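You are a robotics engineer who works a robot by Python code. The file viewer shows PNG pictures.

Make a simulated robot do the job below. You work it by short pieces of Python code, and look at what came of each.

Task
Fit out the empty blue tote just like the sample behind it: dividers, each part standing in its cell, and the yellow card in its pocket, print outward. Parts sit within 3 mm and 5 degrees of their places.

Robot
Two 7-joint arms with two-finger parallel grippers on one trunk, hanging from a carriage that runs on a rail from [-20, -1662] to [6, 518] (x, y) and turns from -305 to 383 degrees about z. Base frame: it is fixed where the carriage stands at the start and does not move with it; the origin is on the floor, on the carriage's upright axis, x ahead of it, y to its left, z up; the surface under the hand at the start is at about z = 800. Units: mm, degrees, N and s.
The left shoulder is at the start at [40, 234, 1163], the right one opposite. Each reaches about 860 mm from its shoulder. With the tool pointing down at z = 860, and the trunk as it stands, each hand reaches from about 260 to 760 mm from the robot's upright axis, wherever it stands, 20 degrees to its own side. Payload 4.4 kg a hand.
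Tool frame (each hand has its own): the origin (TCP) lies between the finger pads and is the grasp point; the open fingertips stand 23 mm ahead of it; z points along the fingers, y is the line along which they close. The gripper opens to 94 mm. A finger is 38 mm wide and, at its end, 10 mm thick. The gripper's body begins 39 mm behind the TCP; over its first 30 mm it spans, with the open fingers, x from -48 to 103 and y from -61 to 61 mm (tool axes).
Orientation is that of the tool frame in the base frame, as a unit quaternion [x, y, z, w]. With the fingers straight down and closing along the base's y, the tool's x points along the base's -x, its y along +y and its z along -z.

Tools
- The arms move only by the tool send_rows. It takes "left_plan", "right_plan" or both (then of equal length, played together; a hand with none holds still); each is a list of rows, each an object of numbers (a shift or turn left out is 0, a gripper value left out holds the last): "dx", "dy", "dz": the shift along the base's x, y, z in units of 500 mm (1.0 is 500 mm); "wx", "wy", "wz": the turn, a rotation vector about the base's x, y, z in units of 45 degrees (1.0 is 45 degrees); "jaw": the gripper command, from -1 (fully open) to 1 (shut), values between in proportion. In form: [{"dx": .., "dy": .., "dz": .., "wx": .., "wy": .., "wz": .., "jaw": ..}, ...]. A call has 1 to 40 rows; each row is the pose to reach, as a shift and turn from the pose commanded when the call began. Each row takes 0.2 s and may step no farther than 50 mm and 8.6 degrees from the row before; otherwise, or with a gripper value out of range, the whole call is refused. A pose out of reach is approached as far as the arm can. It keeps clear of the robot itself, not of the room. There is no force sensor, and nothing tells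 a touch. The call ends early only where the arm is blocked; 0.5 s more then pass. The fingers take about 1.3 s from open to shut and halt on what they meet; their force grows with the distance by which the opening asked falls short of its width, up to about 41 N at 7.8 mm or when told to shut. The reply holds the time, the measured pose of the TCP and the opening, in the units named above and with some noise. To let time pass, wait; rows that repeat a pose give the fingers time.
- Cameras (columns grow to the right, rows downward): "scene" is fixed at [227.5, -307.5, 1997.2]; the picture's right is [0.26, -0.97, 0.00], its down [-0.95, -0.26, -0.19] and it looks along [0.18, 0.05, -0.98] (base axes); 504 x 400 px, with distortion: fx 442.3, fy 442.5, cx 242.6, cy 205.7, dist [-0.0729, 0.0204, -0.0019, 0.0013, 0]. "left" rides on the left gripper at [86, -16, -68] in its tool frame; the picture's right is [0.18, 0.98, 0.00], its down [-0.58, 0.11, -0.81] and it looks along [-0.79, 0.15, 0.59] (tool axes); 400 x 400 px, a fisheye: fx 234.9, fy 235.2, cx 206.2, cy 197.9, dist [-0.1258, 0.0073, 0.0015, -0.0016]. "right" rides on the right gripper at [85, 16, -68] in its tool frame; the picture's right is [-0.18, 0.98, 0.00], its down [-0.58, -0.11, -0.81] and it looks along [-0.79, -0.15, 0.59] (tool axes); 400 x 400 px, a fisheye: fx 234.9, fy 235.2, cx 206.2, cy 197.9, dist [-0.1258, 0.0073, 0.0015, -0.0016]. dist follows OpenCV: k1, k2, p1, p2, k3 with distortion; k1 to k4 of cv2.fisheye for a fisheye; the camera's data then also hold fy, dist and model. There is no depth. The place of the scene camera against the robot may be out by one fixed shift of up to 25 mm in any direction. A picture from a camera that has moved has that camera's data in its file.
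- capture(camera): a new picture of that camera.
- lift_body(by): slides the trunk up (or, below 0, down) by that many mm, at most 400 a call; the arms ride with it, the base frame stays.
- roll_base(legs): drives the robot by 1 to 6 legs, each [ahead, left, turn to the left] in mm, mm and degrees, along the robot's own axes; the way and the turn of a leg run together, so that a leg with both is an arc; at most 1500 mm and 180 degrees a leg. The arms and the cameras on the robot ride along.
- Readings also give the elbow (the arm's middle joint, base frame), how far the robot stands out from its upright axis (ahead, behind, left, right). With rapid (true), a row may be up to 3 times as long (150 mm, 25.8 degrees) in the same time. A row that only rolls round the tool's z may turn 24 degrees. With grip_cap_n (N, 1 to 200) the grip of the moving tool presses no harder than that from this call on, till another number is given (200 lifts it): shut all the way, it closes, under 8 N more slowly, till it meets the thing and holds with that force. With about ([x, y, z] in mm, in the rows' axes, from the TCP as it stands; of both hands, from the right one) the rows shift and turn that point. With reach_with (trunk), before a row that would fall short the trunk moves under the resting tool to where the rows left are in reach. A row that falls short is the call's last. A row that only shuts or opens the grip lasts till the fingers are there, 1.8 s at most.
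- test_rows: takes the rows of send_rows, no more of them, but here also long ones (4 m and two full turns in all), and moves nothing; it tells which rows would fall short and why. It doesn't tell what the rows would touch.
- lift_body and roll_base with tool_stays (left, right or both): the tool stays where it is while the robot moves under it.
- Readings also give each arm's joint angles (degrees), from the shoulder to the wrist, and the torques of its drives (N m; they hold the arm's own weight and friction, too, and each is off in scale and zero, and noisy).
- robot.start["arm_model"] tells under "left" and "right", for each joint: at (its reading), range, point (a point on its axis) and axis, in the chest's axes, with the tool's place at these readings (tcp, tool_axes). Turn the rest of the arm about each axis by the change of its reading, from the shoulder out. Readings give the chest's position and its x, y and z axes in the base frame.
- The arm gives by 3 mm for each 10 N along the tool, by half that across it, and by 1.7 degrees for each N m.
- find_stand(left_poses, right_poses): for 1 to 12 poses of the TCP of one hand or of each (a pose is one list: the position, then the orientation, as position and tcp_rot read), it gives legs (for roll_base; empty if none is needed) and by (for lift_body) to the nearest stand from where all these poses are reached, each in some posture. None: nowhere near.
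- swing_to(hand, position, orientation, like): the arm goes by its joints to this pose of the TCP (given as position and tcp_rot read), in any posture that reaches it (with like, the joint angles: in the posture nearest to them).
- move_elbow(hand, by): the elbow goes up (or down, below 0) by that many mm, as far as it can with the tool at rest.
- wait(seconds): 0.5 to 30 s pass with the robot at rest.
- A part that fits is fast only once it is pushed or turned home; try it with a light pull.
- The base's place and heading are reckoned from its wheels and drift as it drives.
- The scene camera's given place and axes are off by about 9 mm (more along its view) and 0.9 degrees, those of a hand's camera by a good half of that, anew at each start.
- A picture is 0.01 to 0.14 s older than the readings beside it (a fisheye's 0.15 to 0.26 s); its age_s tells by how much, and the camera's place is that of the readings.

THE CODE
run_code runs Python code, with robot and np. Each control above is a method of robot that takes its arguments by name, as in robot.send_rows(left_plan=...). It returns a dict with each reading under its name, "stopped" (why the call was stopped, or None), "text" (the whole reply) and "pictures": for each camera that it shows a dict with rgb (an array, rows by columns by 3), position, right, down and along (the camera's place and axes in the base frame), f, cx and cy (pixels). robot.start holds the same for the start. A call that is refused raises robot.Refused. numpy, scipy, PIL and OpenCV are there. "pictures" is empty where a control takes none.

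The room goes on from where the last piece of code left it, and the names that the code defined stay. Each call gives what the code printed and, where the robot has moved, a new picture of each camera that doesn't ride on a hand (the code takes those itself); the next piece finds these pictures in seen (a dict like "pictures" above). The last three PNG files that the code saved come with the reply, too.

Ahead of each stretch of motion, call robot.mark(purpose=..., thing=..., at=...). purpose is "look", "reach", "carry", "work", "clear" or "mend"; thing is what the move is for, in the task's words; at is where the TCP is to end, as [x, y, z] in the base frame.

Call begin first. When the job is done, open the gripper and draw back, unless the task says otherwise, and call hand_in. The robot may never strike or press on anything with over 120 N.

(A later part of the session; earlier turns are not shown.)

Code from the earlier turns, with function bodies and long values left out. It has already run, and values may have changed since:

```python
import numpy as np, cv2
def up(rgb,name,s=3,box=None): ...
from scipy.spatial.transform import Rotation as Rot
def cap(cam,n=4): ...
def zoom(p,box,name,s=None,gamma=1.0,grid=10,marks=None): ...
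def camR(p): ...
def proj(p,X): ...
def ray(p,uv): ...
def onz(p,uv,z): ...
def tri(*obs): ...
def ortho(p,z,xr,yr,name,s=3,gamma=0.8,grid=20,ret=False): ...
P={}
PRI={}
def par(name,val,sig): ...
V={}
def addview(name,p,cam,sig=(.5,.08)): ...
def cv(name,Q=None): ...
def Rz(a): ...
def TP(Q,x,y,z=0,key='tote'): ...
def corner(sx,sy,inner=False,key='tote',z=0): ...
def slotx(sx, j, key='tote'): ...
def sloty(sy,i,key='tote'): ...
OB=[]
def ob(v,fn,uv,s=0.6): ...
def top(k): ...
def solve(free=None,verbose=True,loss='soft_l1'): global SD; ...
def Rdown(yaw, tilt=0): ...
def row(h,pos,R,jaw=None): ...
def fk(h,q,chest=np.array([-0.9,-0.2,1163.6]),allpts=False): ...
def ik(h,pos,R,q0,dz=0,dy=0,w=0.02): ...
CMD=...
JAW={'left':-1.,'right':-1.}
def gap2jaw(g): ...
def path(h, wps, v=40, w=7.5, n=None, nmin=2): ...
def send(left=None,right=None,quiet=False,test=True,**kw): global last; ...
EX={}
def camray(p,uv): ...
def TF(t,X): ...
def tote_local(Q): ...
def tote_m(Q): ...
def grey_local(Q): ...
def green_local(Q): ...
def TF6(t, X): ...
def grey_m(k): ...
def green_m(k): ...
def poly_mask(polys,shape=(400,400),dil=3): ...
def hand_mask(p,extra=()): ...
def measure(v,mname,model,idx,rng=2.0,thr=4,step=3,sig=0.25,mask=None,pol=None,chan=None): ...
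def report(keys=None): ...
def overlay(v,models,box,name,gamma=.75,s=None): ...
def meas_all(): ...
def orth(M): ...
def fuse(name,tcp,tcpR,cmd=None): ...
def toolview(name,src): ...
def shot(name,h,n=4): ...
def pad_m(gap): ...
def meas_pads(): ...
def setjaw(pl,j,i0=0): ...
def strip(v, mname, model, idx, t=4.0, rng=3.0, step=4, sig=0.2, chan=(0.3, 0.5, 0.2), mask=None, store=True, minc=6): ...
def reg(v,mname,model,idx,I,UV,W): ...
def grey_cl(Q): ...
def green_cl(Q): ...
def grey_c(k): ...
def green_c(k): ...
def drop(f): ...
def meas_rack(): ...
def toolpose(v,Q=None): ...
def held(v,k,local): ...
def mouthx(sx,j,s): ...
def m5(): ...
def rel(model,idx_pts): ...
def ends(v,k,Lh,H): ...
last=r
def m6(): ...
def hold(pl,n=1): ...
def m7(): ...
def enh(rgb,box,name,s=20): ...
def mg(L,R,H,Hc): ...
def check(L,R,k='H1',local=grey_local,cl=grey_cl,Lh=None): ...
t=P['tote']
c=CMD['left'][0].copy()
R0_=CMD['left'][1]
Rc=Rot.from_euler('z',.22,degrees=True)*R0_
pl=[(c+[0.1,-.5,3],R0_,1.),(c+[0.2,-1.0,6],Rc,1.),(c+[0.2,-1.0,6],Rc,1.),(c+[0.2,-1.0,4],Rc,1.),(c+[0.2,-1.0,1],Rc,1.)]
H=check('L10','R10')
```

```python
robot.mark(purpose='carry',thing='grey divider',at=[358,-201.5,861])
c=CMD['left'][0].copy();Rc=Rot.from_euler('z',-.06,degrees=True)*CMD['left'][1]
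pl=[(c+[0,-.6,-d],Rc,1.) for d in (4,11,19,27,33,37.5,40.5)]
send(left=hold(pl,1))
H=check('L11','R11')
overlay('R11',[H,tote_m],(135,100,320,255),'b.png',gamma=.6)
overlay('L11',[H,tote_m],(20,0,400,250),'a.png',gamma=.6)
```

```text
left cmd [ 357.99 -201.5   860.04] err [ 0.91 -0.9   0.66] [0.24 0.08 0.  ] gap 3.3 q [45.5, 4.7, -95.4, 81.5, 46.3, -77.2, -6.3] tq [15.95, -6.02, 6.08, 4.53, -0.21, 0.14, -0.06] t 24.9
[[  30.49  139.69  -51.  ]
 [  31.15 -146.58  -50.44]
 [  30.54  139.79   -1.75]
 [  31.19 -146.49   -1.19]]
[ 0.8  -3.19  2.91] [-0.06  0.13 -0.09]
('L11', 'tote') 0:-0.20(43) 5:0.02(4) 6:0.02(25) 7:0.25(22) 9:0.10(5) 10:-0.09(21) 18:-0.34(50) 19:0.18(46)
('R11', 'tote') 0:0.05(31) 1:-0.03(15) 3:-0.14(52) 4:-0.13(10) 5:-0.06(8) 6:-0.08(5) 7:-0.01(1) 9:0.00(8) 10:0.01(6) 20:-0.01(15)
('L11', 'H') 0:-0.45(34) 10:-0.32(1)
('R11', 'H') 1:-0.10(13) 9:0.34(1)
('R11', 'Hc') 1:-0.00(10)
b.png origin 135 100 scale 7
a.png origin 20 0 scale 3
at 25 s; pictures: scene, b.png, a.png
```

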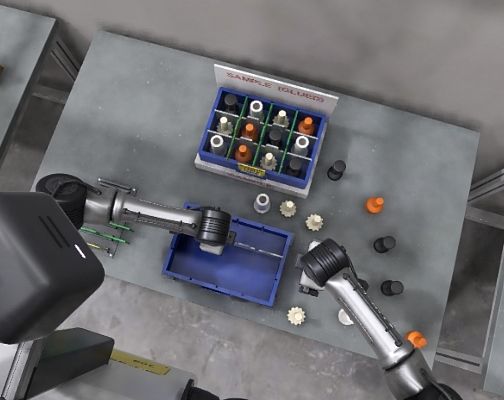

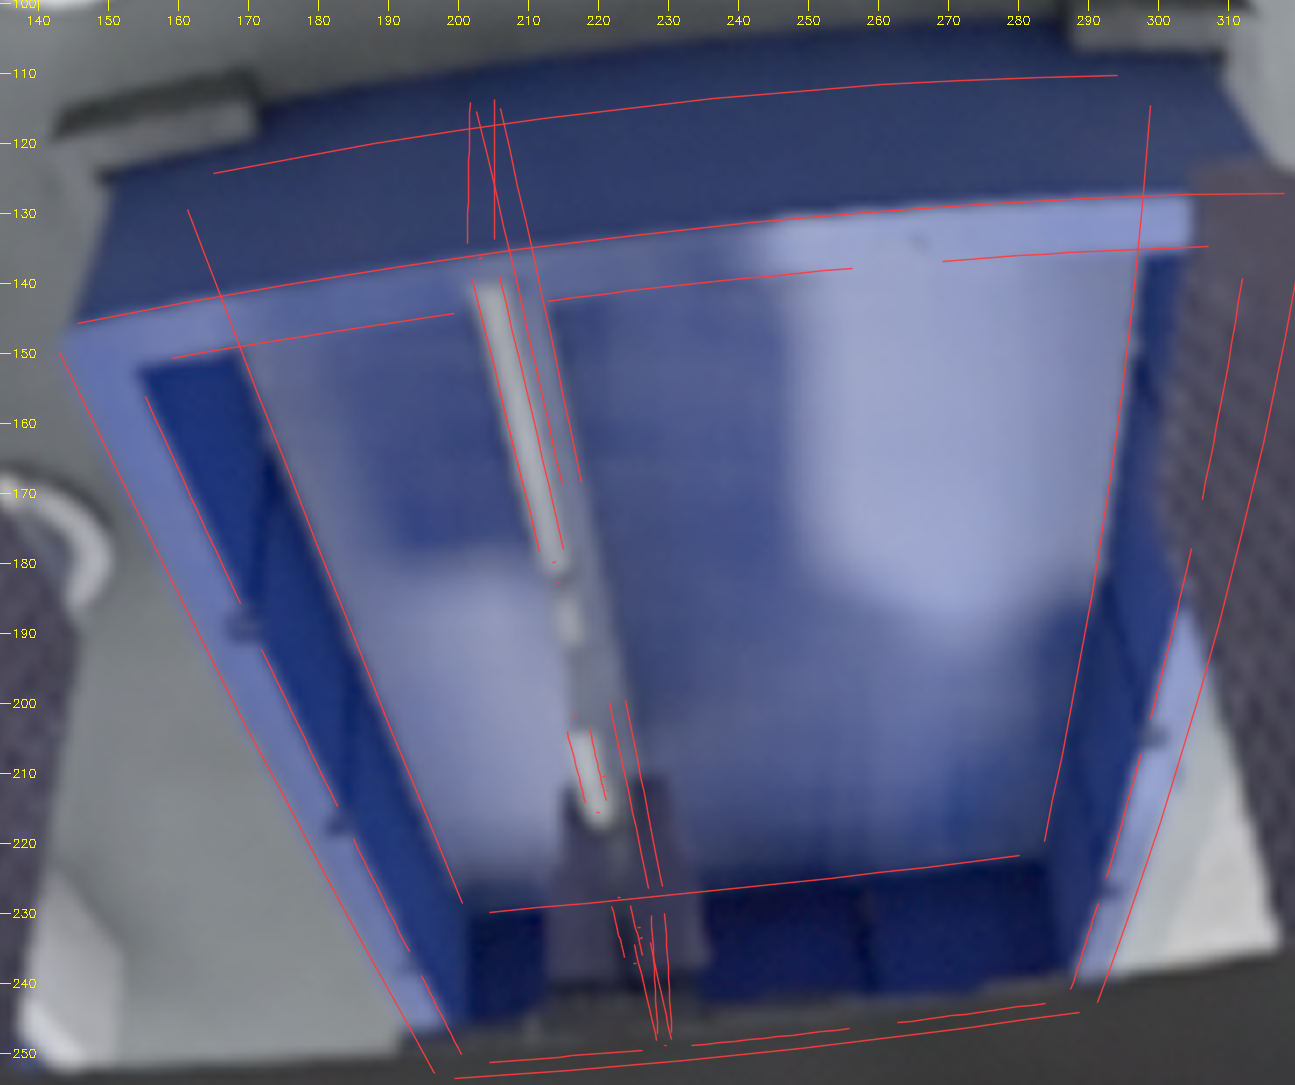

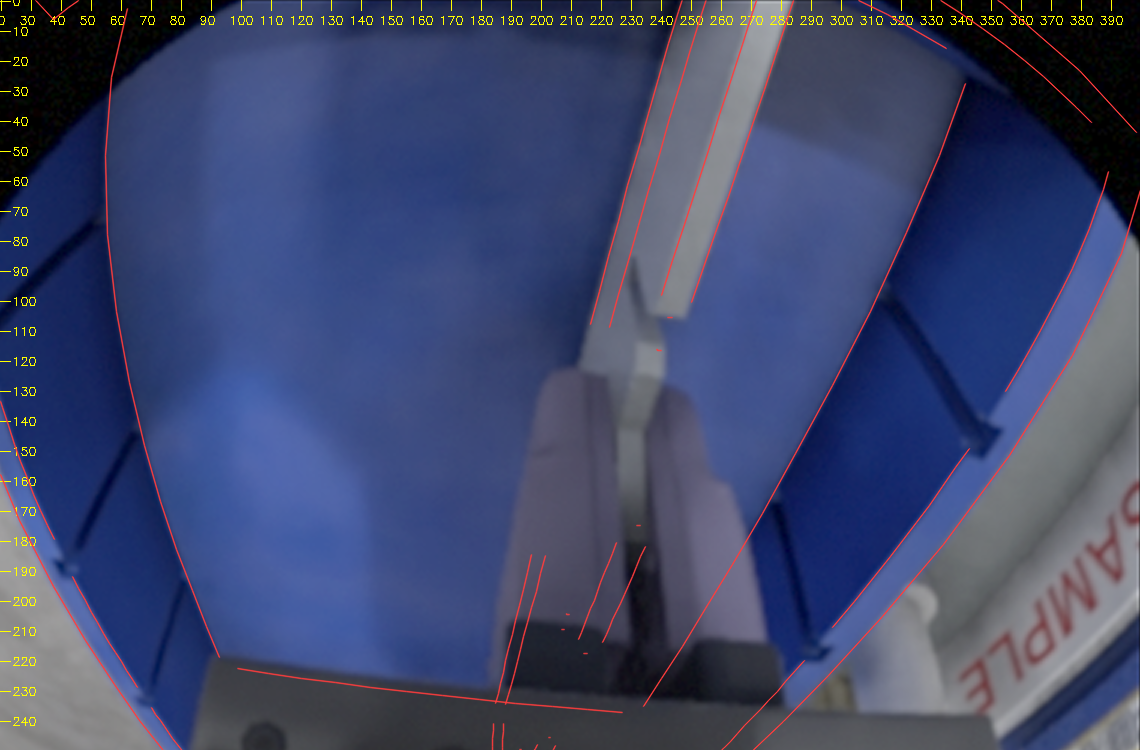

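```python
drop(lambda k:k[0] in ('L11','R11'))
robot.mark(purpose='work',thing='grey divider',at=[358,-201.5,858])
c=CMD['left'][0].copy();Rc=CMD['left'][1]
send(left=hold([(c+[0,0,-2],Rc,1.),(c+[0,0,-3],Rc,1.)],1))
shot('L12','left');shot('R12','right');addview('S12',cap('scene',6),'scene')
zoom(V['R12'],(175,120,260,230),'b.png',gamma=.6)
```

```text
left cmd [ 357.99 -201.5   857.04] err [ 2.21 -0.3   3.96] [ 0.57  0.08 -0.16] gap 3.3 q [45.4, 4.5, -95.5, 81.2, 46.3, -77.4, -6.4] tq [13.73, -4.11, 4.33, 3.63, -0.25, 0.25, 0.02] t 25.6
b.png origin 175 120 scale 10
at 26 s; pictures: scene, b.png
```

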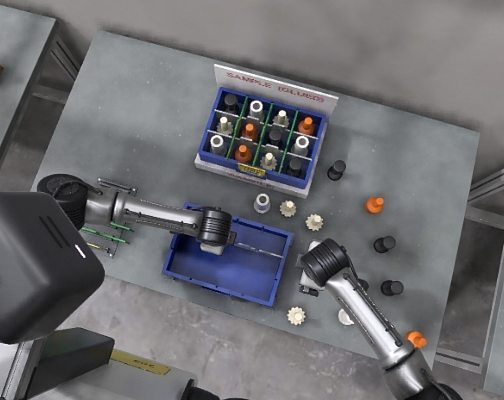

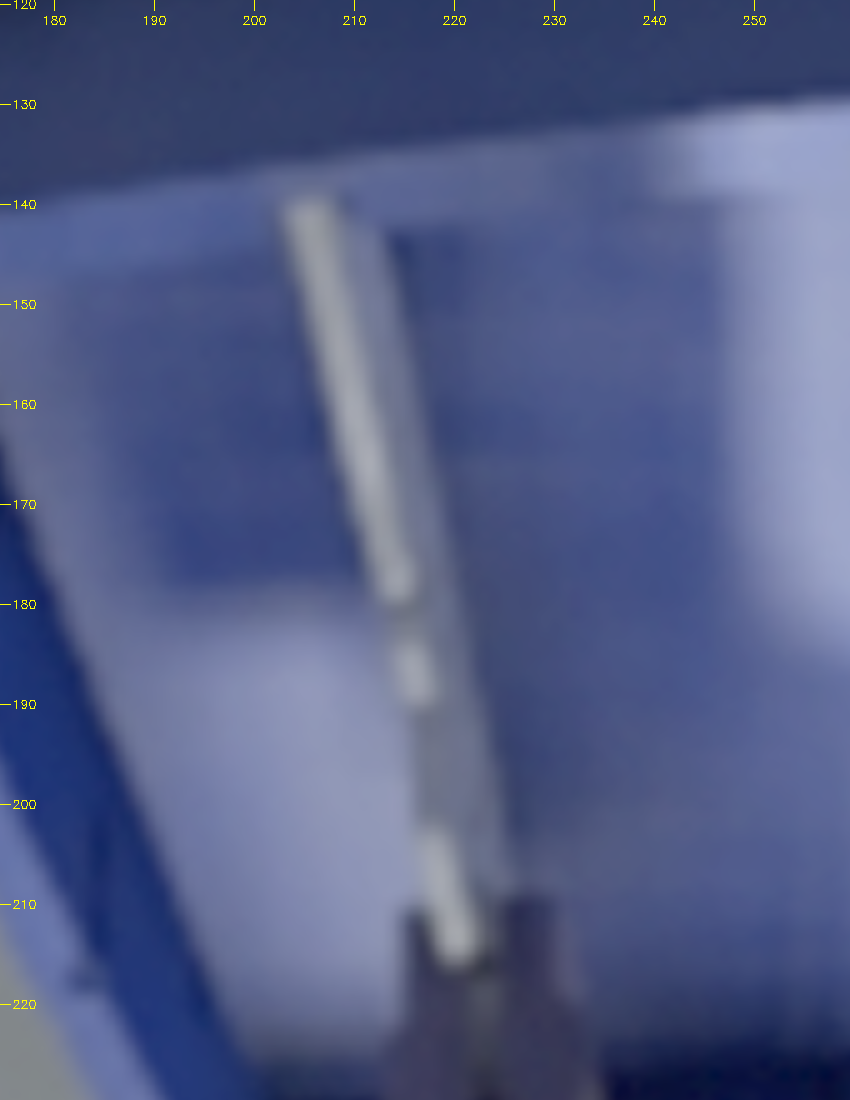

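```python
def chain(h,*segs):
    # segs: functions building a plan from the end of the former
    save=(CMD[h],JAW[h]);out=[]
    for s in segs:
        pl=s() if callable(s) else s
        out+=pl;CMD[h]=[np.array(pl[-1][0]),pl[-1][1]];JAW[h]=pl[-1][2]
    CMD[h],JAW[h]=save;return out
J22=gap2jaw(22)
c=CMD['left'][0].copy();Rc=CMD['left'][1]
robot.mark(purpose='clear',thing='grey divider',at=[c[0],c[1],900])
send(left=[(c+[0,0,3],Rc,1.),(c+[0,0,3],Rc,J22),(c+[0,0,10],Rc,J22),(c+[0,0,28],Rc,J22),(c+[0,0,48],Rc,J22)],quiet=True)
g=TF6(P['D2'],[0,35,0]);g=np.array([g[0]+.2,g[1]-.2,859.]);Rg=Rdown(-90+P['D2'][3]);print(g)
robot.mark(purpose='reach',thing='grey divider',at=list(g))
pl=chain('left',lambda:path('left',[([366,-130,922],Rg,None),(g+[-2,-40,62],Rg,None),(g+[0,0,42],Rg,None)],v=42),lambda:path('left',[(g,Rg,None)],v=18),[(g,Rg,1.)])
send(left=pl)
shot('L13','left');shot('R13','right');addview('S13',cap('scene',8),'scene')
overlay('L13',[grey_m('D2'),green_m('E1'),green_m('E2')],(40,0,310,240),'a.png')
zoom(V['R13'],(135,100,320,255),'b.png',gamma=.6)
```

```text
[387.18 158.55 859.  ]
left cmd [387.18 158.55 859.  ] err [ 0.12 -0.35  0.8 ] [ 0.    0.   -0.16] gap 3.4 q [47.5, 50.9, -94.9, 98.7, 53.5, -59.2, -31.2] tq [14.21, 6.25, 7.22, 3.02, -0.23, 0.03, -0.07] t 31.4
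a.png origin 40 0 scale 5
b.png origin 135 100 scale 7
at 31 s; pictures: scene, a.png, b.png
```

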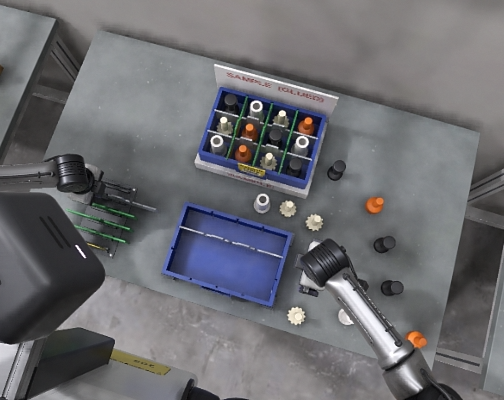

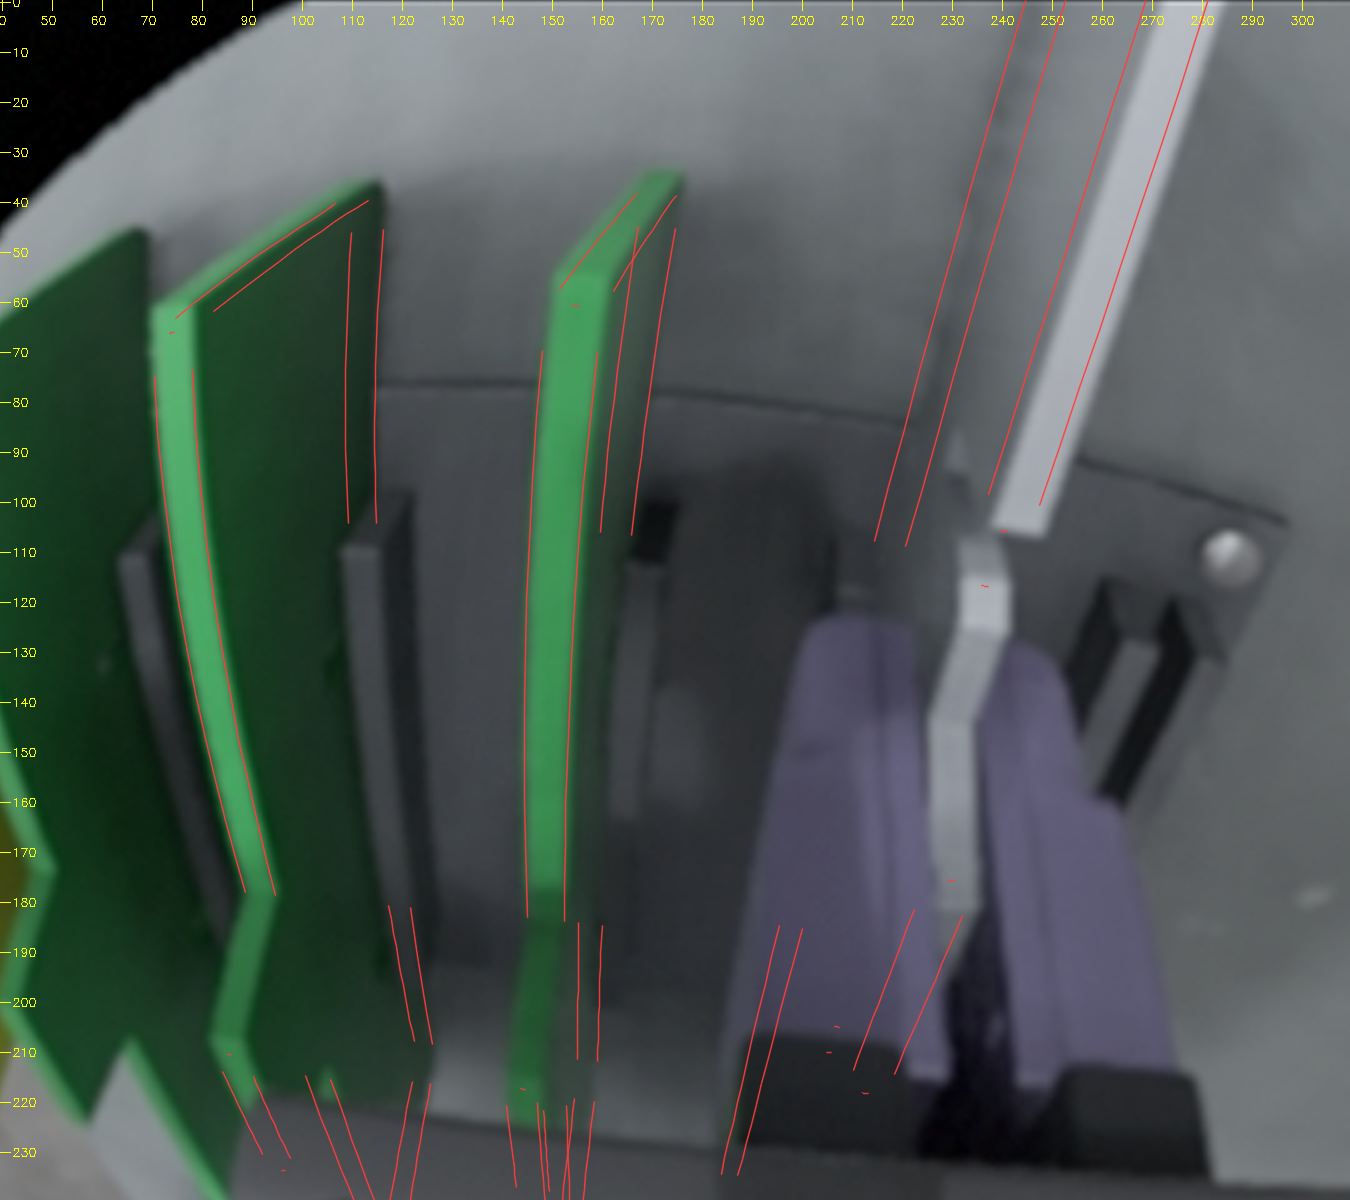

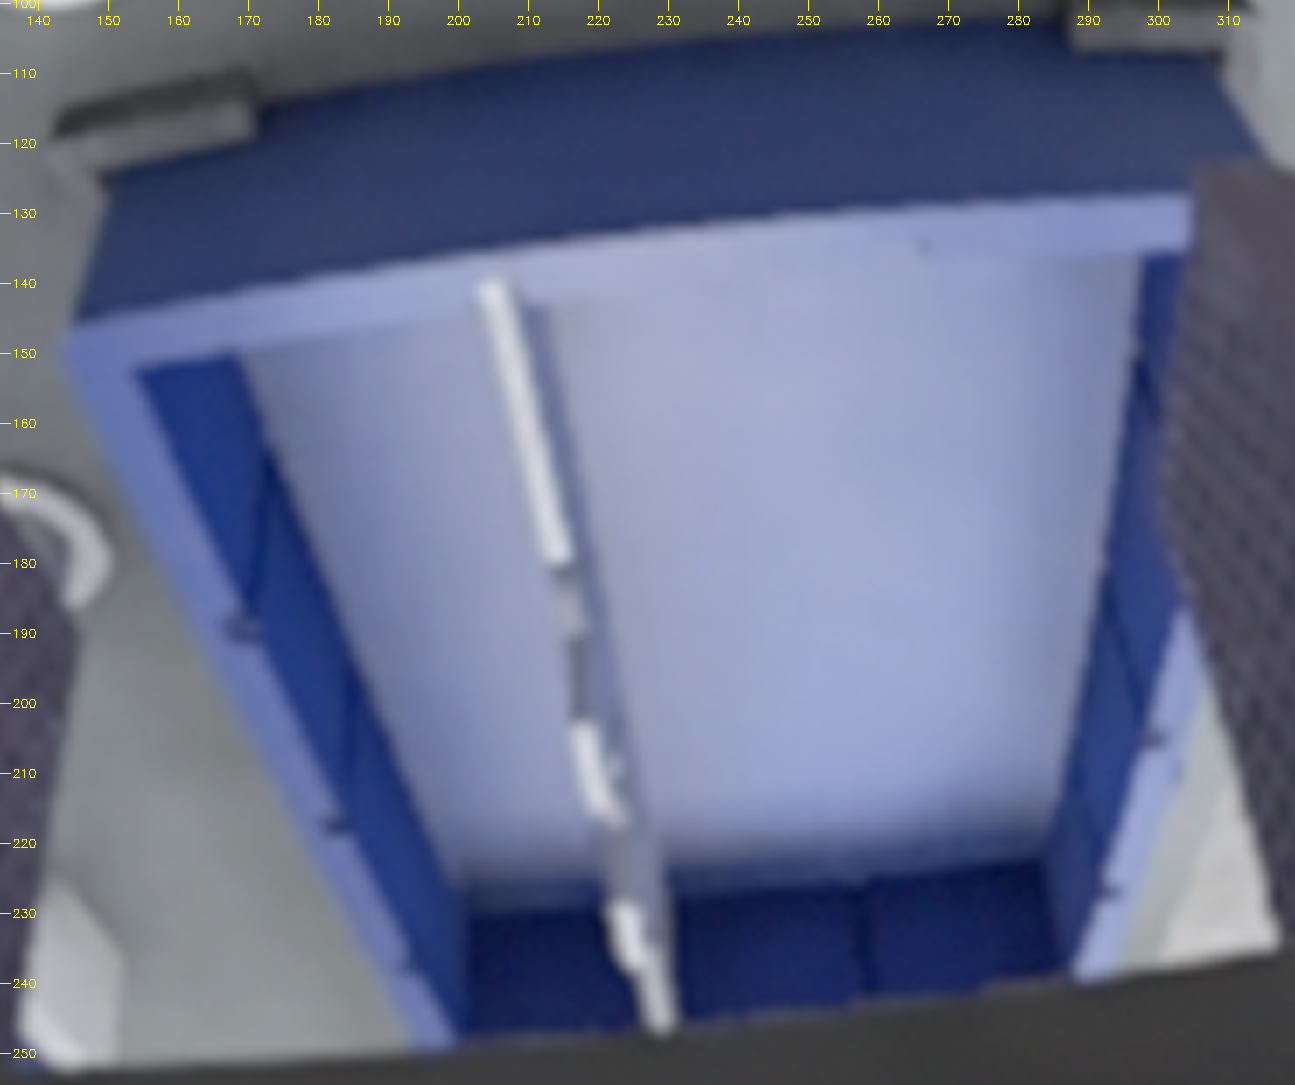

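```python
def forget(*vs):
    drop(lambda k:k[0] in vs);OB[:]=[o for o in OB if o[0] not in vs]
    for v in vs: P.pop('v_'+v,None);ARCH[v]=V.pop(v,None)
ARCH={}
forget('S7','R7','L7','L8','R8','L9','R9','R10','L10','L11','R11','R12','S12','R5','S5','S1')
par('tote2',P['tote'],[.7,.7,.02,.2])
EX['t2']=lambda Q,C:(Q['tote2']-Q['tote'])/np.array([.7,.7,.02,.2]);PRI['tote2'][1][:]=100
def tote2_m(Q): return TF(Q['tote2'],tote_local(Q))
def intote(k,local): return lambda Q:TF(Q['tote2'],TF6(Q[k],local(Q)))
par('G1',[30.5,0,-3.5,0,0,0],[2,.7,2,.15,.4,.03])
V['S13']['mask']=poly_mask([[(297,235),(350,235),(350,300),(295,300)]],(400,504),1)
P['gd'][2]=46.5
def m13():
    measure('S13','tote',tote2_m,[0,1,2,3,4,5,6,7,12,13,14,18],rng=1.2,sig=.2)
    measure('R13','tote',tote2_m,[0,1,3,4,5,6,7,8,9,10,20],rng=2)
    strip('S13','G1c',intote('G1',grey_cl),[0,1],chan=(1,0,0),rng=1.5)
    strip('R13','G1c',intote('G1',grey_cl),[1,2,3],chan=(1,0,0),rng=2)
    measure('R13','G1',intote('G1',grey_local),[15,19,18,23],rng=2,sig=.4)
    measure('L12','tote',tote2_m,[0,5,6,7,9,10,11,18,19],rng=3)
    measure('L12','G1',intote('G1',grey_local),[0,10,22],rng=3,thr=2)
PRI['v_L12'][1][:]=[1,1,1,.2,.2,.2]
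m13();solve(verbose=False);m13();solve(verbose=['tote','tote2','G1','dim','gd','v_L12','v_R13']);report(['S13','R13','L12'])
overlay('L12',[intote('G1',grey_local),tote2_m],(220,60,400,240),'a.png',gamma=.6)
overlay('L12',[intote('G1',grey_local),tote2_m],(0,60,180,250),'b.png',gamma=.6)
```

```text
rms 0.6759396943822876 3731
tote [ 328.12 -235.46  854.48   -0.64] +- [0.27 0.34 0.54 0.05]
dim [ 98.73 148.12  88.32 137.57  59.81  70.32   4.84  50.  ] +- [0.14 0.19 0.13 0.2  0.72 0.26 0.25 0.13]
gd [143.18   4.08  48.19   5.72  32.85  18.1   34.38] +- [0.43 0.07 1.14 0.22 0.68 0.43 0.26]
v_L12 [-0.78  0.17  0.89  0.01 -0.1  -0.08] +- [0.44 0.73 0.34 0.09 0.12 0.09]
v_R13 [-0.   -0.36  0.3  -0.02  0.    0.01] +- [0.36 0.39 0.36 0.07 0.08 0.07]
tote2 [ 328.17 -235.07  854.48   -0.58] +- [0.29 0.36 0.54 0.07]
G1 [30.31 -0.23 -3.06 -0.04 -0.    0.  ] +- [0.16 0.54 0.64 0.06 0.21 0.03]
('S13', 'tote') 0:-0.08(36) 1:0.03(37) 2:0.05(23) 3:0.06(24) 4:0.01(6) 5:-0.01(7) 6:-0.01(7) 7:0.03(6) 12:-0.04(5) 13:-0.03(5) 14:-0.03(5) 18:0.06(31)
('R13', 'tote') 0:0.02(30) 1:-0.07(14) 3:-0.03(52) 4:-0.01(10) 5:-0.13(8) 6:0.03(6) 9:0.01(8) 10:0.05(6) 20:-0.01(24)
('S13', 'G1c') 0:-0.05(5) 1:-0.00(6)
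('R13', 'G1c') 1:0.05(9) 2:0.13(1) 3:0.03(2)
('R13', 'G1') 15:0.64(1) 18:-0.08(1) 19:-0.33(1) 23:-0.14(10)
('L12', 'tote') 0:-0.16(42) 5:-0.03(2) 6:0.01(24) 7:0.19(23) 9:-0.01(4) 10:-0.03(22) 11:-0.04(1) 18:-0.22(50) 19:0.14(44)
('L12', 'G1') 0:0.03(34) 10:0.01(1) 22:-0.04(36)
a.png origin 220 60 scale 6
b.png origin 0 60 scale 6
at 31 s; pictures: a.png, b.png
```

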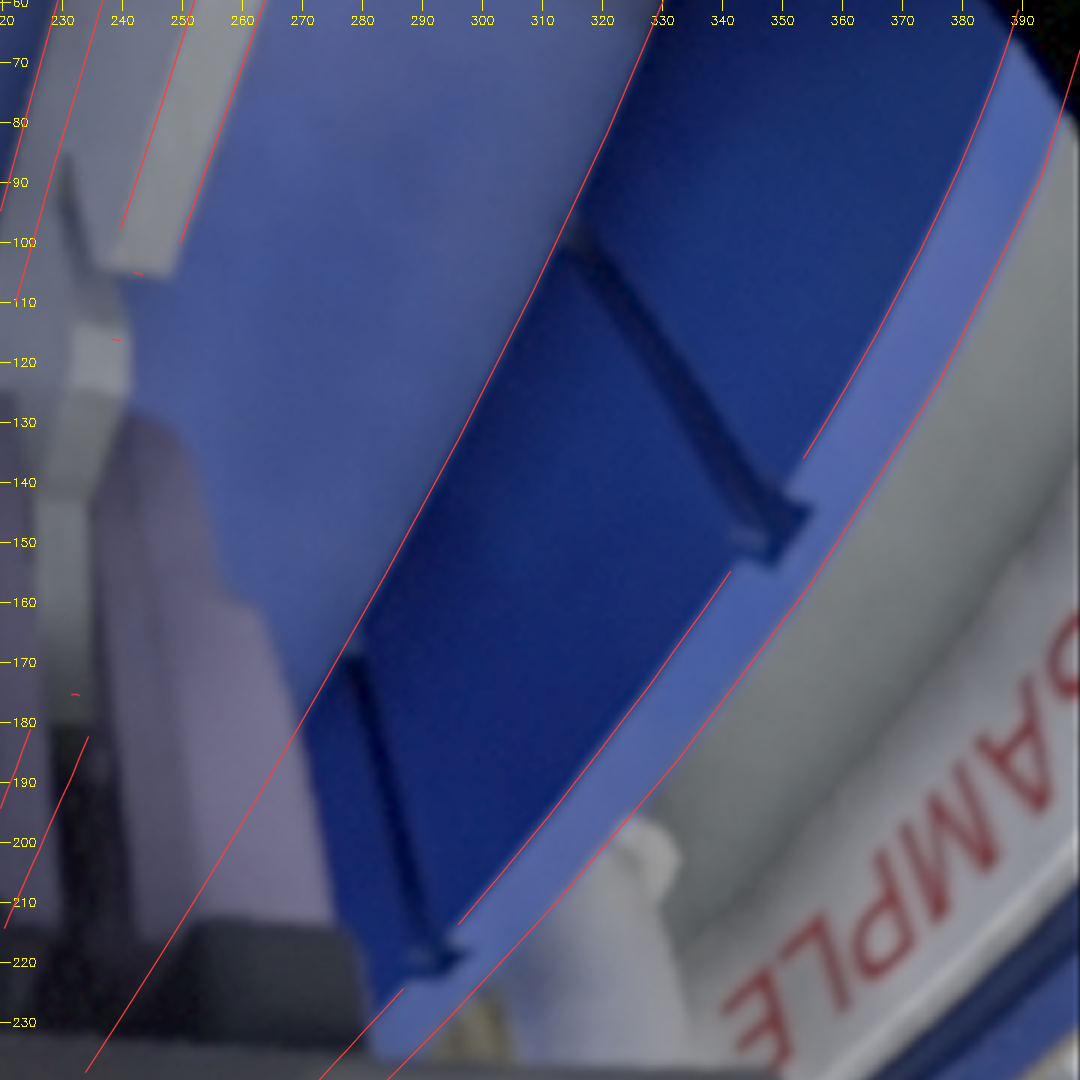

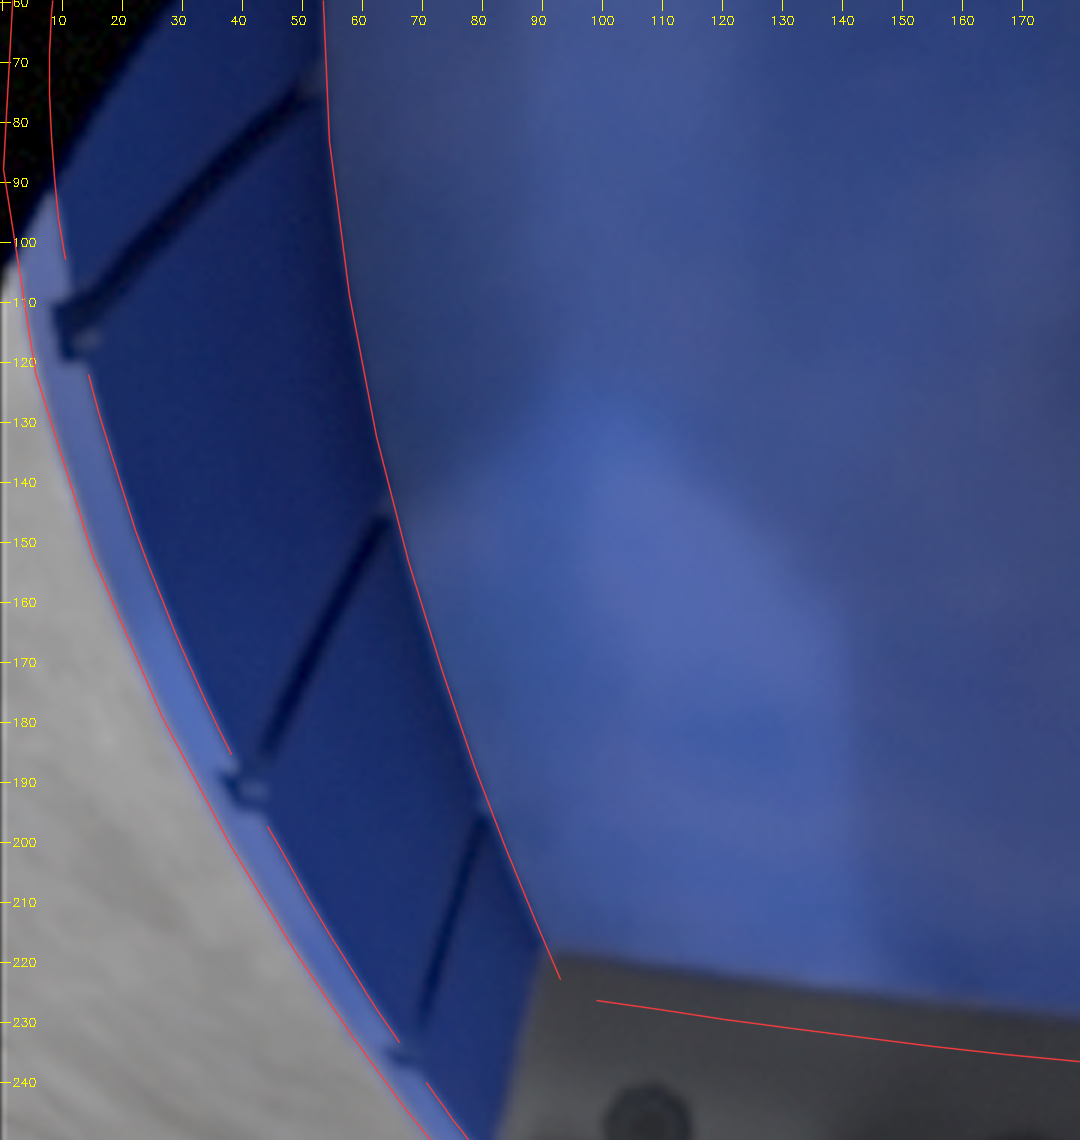

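```python
def mouthx2(sx,j,s): return lambda Q:TP(Q,sx*(Q['dim'][2]+Q['dim'][6]),j*Q['dim'][5]+s*Q['mouth'][0]/2,0,'tote2')
for fn,uv in [(mouthx2(1,1,1),(355.2,144.5)),(mouthx2(1,1,-1),(348.8,154.5)),(mouthx2(1,0,1),(298,218.8)),(mouthx2(1,0,-1),(293.5,222.6)),(mouthx2(-1,1,1),(8.5,110.3)),(mouthx2(-1,1,-1),(10.5,120.2)),(mouthx2(-1,0,1),(36.5,188.5)),(mouthx2(-1,0,-1),(40,194.2))]: ob('L12',fn,uv,.6)
EX['px']=lambda Q,C:np.array([(Q['G1'][0]-Q['dim'][4]/2)/.25,(Q['G1'][2]-Q['gd'][2]+Q['dim'][7])/.1])
solve(verbose=['tote2','G1','dim','gd','mouth'])
tg=TF(P['tote2'],[-30.3-1.1,34.3-.5,0]);Rt_=Rdown(-90-.53);print(tg)
g=CMD['left'][0].copy();Rg=CMD['left'][1]
robot.mark(purpose='carry',thing='grey divider',at=[tg[0],tg[1],860])
pl=chain('left',lambda:path('left',[(g+[0,0,28],Rg,None)],v=16),lambda:path('left',[(g+[-3,-20,78],Rg,None),([325,-30,944],Rt_,None),([tg[0],tg[1]+12,940],Rt_,None),([tg[0],tg[1],928],Rt_,None)],v=38),
   [(np.array([tg[0],tg[1],z]),Rt_,1.) for z in (920,915.5,914,914,914)])
send(left=pl)
shot('L14','left');shot('R14','right');addview('S14',cap('scene',6),'scene')
par('H2',P['H1'],[.15,.7,.5,.08,.2,.3])
H14=held('L14','H2',grey_local);H14c=held('L14','H2',grey_cl)
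overlay('L14',[H14,tote2_m,intote('G1',grey_local)],(40,0,400,240),'a.png',gamma=.6)
overlay('R14',[H14,tote2_m],(225,110,315,215),'b.png',gamma=.6)
```

```text
rms 0.6783332571961285 3749
dim [ 98.7  148.08  88.3  137.55  60.33  70.34   4.62  49.99] +- [0.14 0.19 0.12 0.19 0.46 0.23 0.18 0.13]
gd [143.23   4.1   46.74   5.8   32.97  17.97  34.39] +- [0.42 0.07 0.45 0.23 0.67 0.42 0.25]
mouth [7.26] +- [0.31]
tote2 [ 328.19 -235.2   854.5    -0.58] +- [0.29 0.35 0.53 0.07]
G1 [30.3   0.74 -3.27 -0.04  0.25  0.  ] +- [0.13 0.31 0.43 0.06 0.17 0.03]
[ 297.13 -201.08  854.5 ]
left cmd [ 297.13 -201.08  914.  ] err [ 0.07 -0.12  0.6 ] [0.   0.   0.04] gap 3.3 q [45.6, 7.2, -96.1, 98.5, 44.6, -86.8, 4.6] tq [13.96, -4.61, 7.42, 4.74, -0.23, 0.04, -0.1] t 35.5
a.png origin 40 0 scale 3
b.png origin 225 110 scale 11
at 36 s; pictures: scene, a.png, b.png
```

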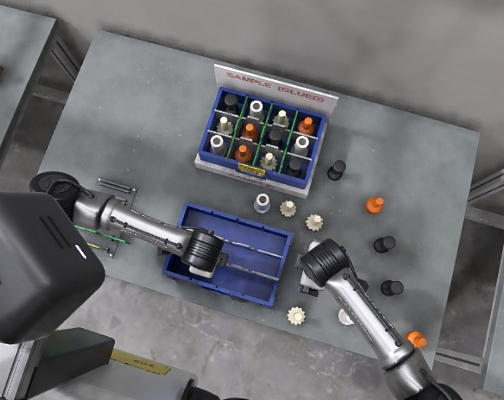

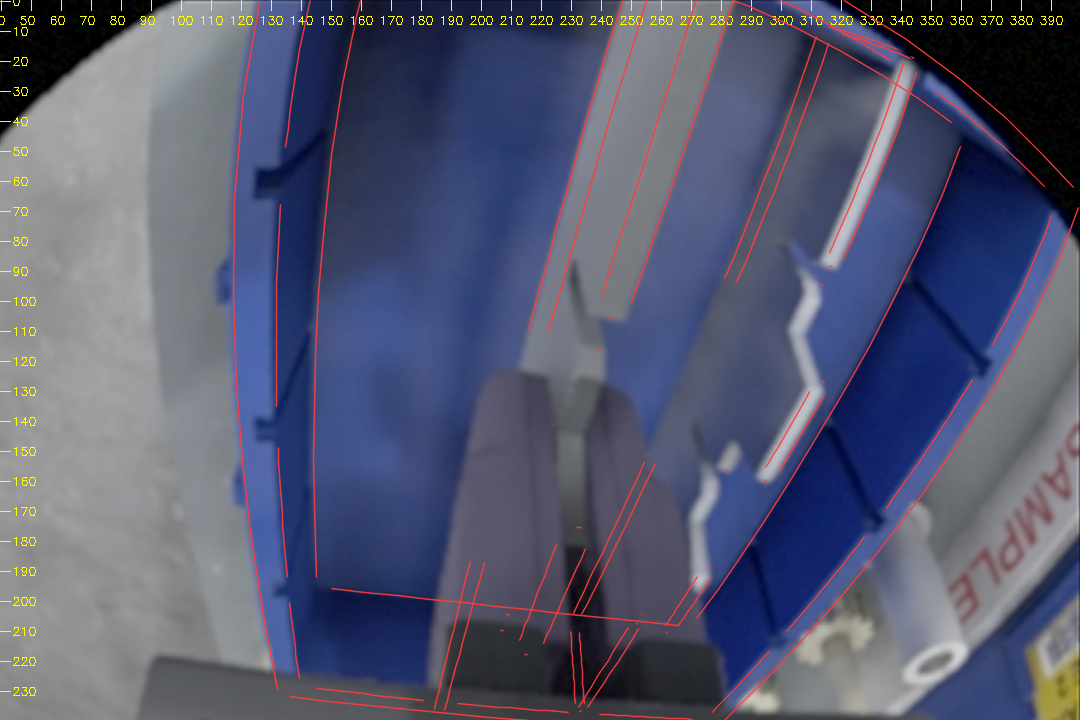

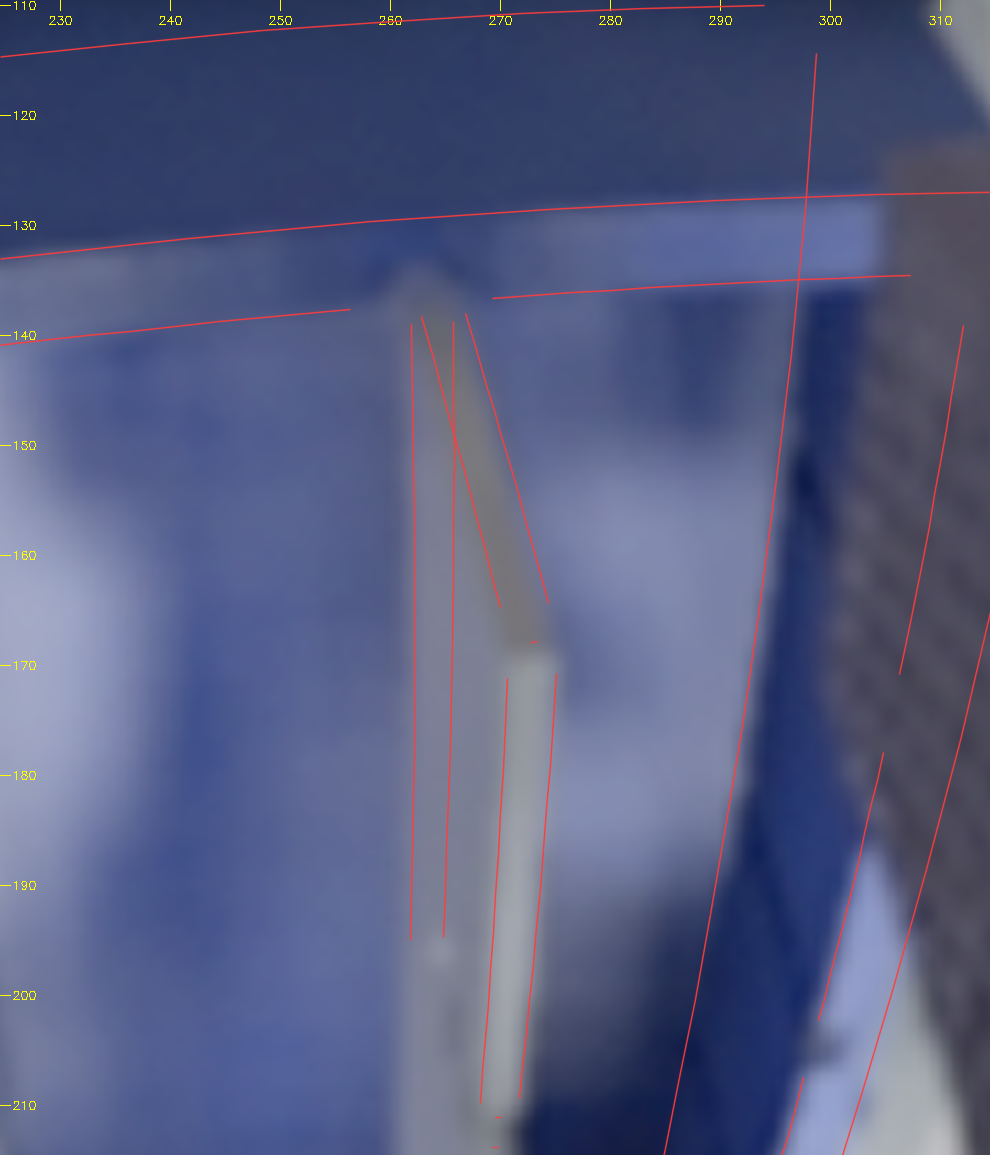

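```python
V['S14']['mask']=poly_mask([[(40,160),(230,215),(232,262),(214,285),(40,230)],[(297,235),(350,235),(350,300),(295,300)]],(400,504),1)
def m14():
    measure('L14','tote',tote2_m,[0,1,5,6,7,8,9,10,11,18,19],rng=2.5)
    strip('L14','G1c',intote('G1',grey_cl),[0,2],chan=(1,0,0),rng=2);measure('L14','G1',intote('G1',grey_local),[10,17,19],rng=2,sig=.3)
    measure('R14','tote',tote2_m,[0,1,3,4,5,6,7,8,9,10,20],rng=2)
    measure('L14','H',H14,[0,10,22],rng=3,thr=2)
    measure('R14','H',H14,[3,21,27,9],rng=2.5,thr=2)
    strip('R14','Hc',H14c,[1],chan=(1,0,0),rng=2)
    strip('S14','Hc',H14c,[1],chan=(1,0,0),rng=1.5)
m14();solve(verbose=False);m14();solve(verbose=['tote2','G1','dim','gd','H1','H2','v_L14','v_R14']);report(['L14','R14','S14'])
def ends(v,k,Lh,H):
    X=held(v,k,lambda Q:np.array([[0,Lh,-H],[0,-Lh,-H],[0,Lh,0],[0,-Lh,0]]))(P);t=P['tote2'];return (X-t[:3])@Rz(t[3])
print(ends('L14','H2',P['gd'][0],P['gd'][2]));print(toolpose('L14')[0]-V['L14']['cmd'][0],np.degrees((toolpose('L14')[1]*V['L14']['cmd'][1].inv()).as_rotvec()))
overlay('R14',[H14,tote2_m],(225,110,315,215),'b.png',gamma=.6)
```

```text
rms 0.6469142595797719 4383
dim [ 98.64 148.04  88.29 137.53  60.26  70.35   4.61  49.97] +- [0.12 0.16 0.11 0.18 0.45 0.21 0.18 0.11]
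gd [143.08   4.12  47.     5.81  33.13  17.87  34.54] +- [0.39 0.06 0.31 0.22 0.57 0.2  0.22]
H1 [  0.5  -34.48 -10.13   0.12   0.27  -0.09] +- [0.17 0.42 0.51 0.09 0.14 0.26]
tote2 [ 327.92 -235.22  854.34   -0.56] +- [0.25 0.29 0.45 0.06]
G1 [30.25  0.79 -3.   -0.03  0.14 -0.  ] +- [0.12 0.28 0.29 0.05 0.15 0.03]
v_L14 [ 0.59  0.44 -0.21  0.   -0.09 -0.05] +- [0.31 0.38 0.27 0.07 0.08 0.06]
v_R14 [ 0.09 -0.47  0.36 -0.    0.02 -0.  ] +- [0.33 0.35 0.34 0.06 0.07 0.06]
H2 [  0.28 -34.29  -9.32   0.11   0.14  -0.14] +- [0.12 0.33 0.39 0.06 0.12 0.19]
('L14', 'tote') 0:0.01(56) 1:0.37(65) 5:-0.10(13) 6:-0.05(17) 7:0.09(14) 8:0.02(5) 9:-0.03(14) 10:-0.10(22) 11:-0.12(16) 18:0.01(58) 19:-0.15(40)
('L14', 'G1c') 0:-0.00(15) 2:-0.04(7)
('L14', 'G1') 10:-0.05(1) 17:-0.24(1) 19:1.54(1)
('R14', 'tote') 0:0.07(30) 1:-0.11(14) 3:-0.02(46) 4:-0.17(10) 5:-0.07(8) 6:-0.08(6) 9:0.05(8) 10:0.07(6) 20:0.02(16)
('L14', 'H') 0:-0.02(34) 10:0.07(1) 22:-0.04(37)
('R14', 'H') 3:0.14(12) 9:-0.08(1) 21:-0.18(18) 27:-0.04(9)
('R14', 'Hc') 1:0.06(9)
('S14', 'Hc') 1:0.18(6)
[[ -30.02  142.77    3.33]
 [ -29.77 -143.38    3.94]
 [ -29.99  142.87   50.34]
 [ -29.74 -143.28   50.94]]
[1.   0.24 0.31] [ 0.02 -0.1  -0.09]
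b.png origin 225 110 scale 11
at 36 s; pictures: b.png
```

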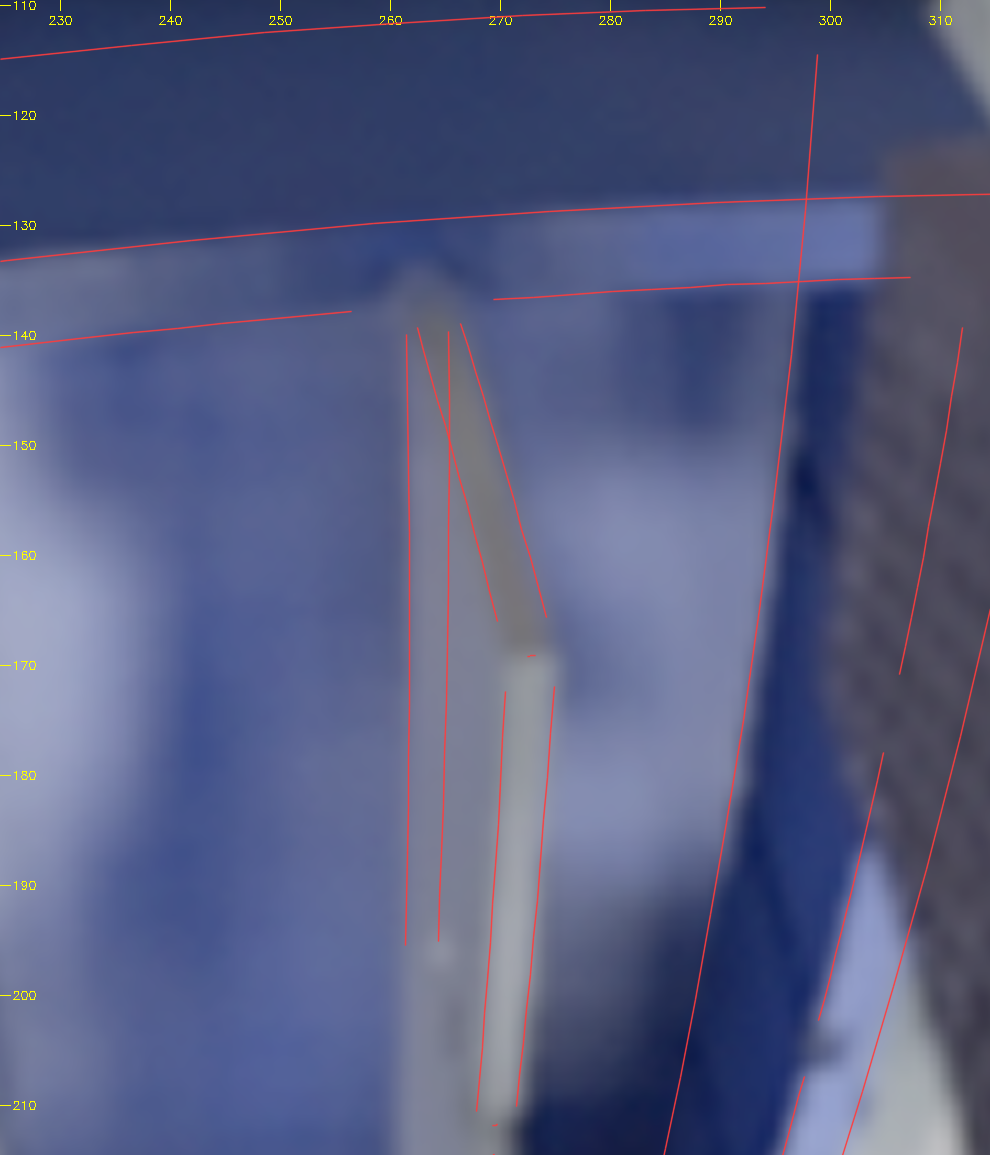

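```python
c=CMD['left'][0]+[-.15,1.0,0];Rc=CMD['left'][1]
r=send(left=[(c+[0,0,-d],Rc,1.) for d in (1,3.5,6.5,10,13)])
def errs(h='left'):
    return np.array(last[h+'_position'])-CMD[h][0],np.degrees((Rot.from_quat(last[h+'_tcp_rot'])*CMD[h][1].inv()).as_rotvec())
e,er=errs()
if e[2]<1.9 and np.abs(er).max()<.4:
    c=CMD['left'][0].copy()
    send(left=[(c+[0,0,z-c[2]],Rc,1.) for z in (895,886,877,869,863,860,858)])
    shot('L15','left');shot('R15','right')
    zoom(V['R15'],(135,100,320,255),'b.png',gamma=.6)
```

```text
left cmd [ 296.98 -200.08  901.  ] err [0.52 0.48 0.2 ] [0.   0.   0.04] gap 3.3 q [44.8, 7.3, -96.7, 96.8, 43.7, -85.2, 3.8] tq [13.95, -5.38, 7.42, 5.73, -0.23, 0.08, -0.1] t 36.8
left cmd [ 296.98 -200.08  858.  ] err [-0.18  0.38  2.4 ] [0.   0.   0.04] gap 3.3 q [42.2, 6.3, -98.1, 90.3, 41.5, -80.2, 1.4] tq [12.85, -5.46, 5.51, 3.61, -0.25, 0.38, -0.11] t 38.3
b.png origin 135 100 scale 7
at 38 s; pictures: scene, b.png
```

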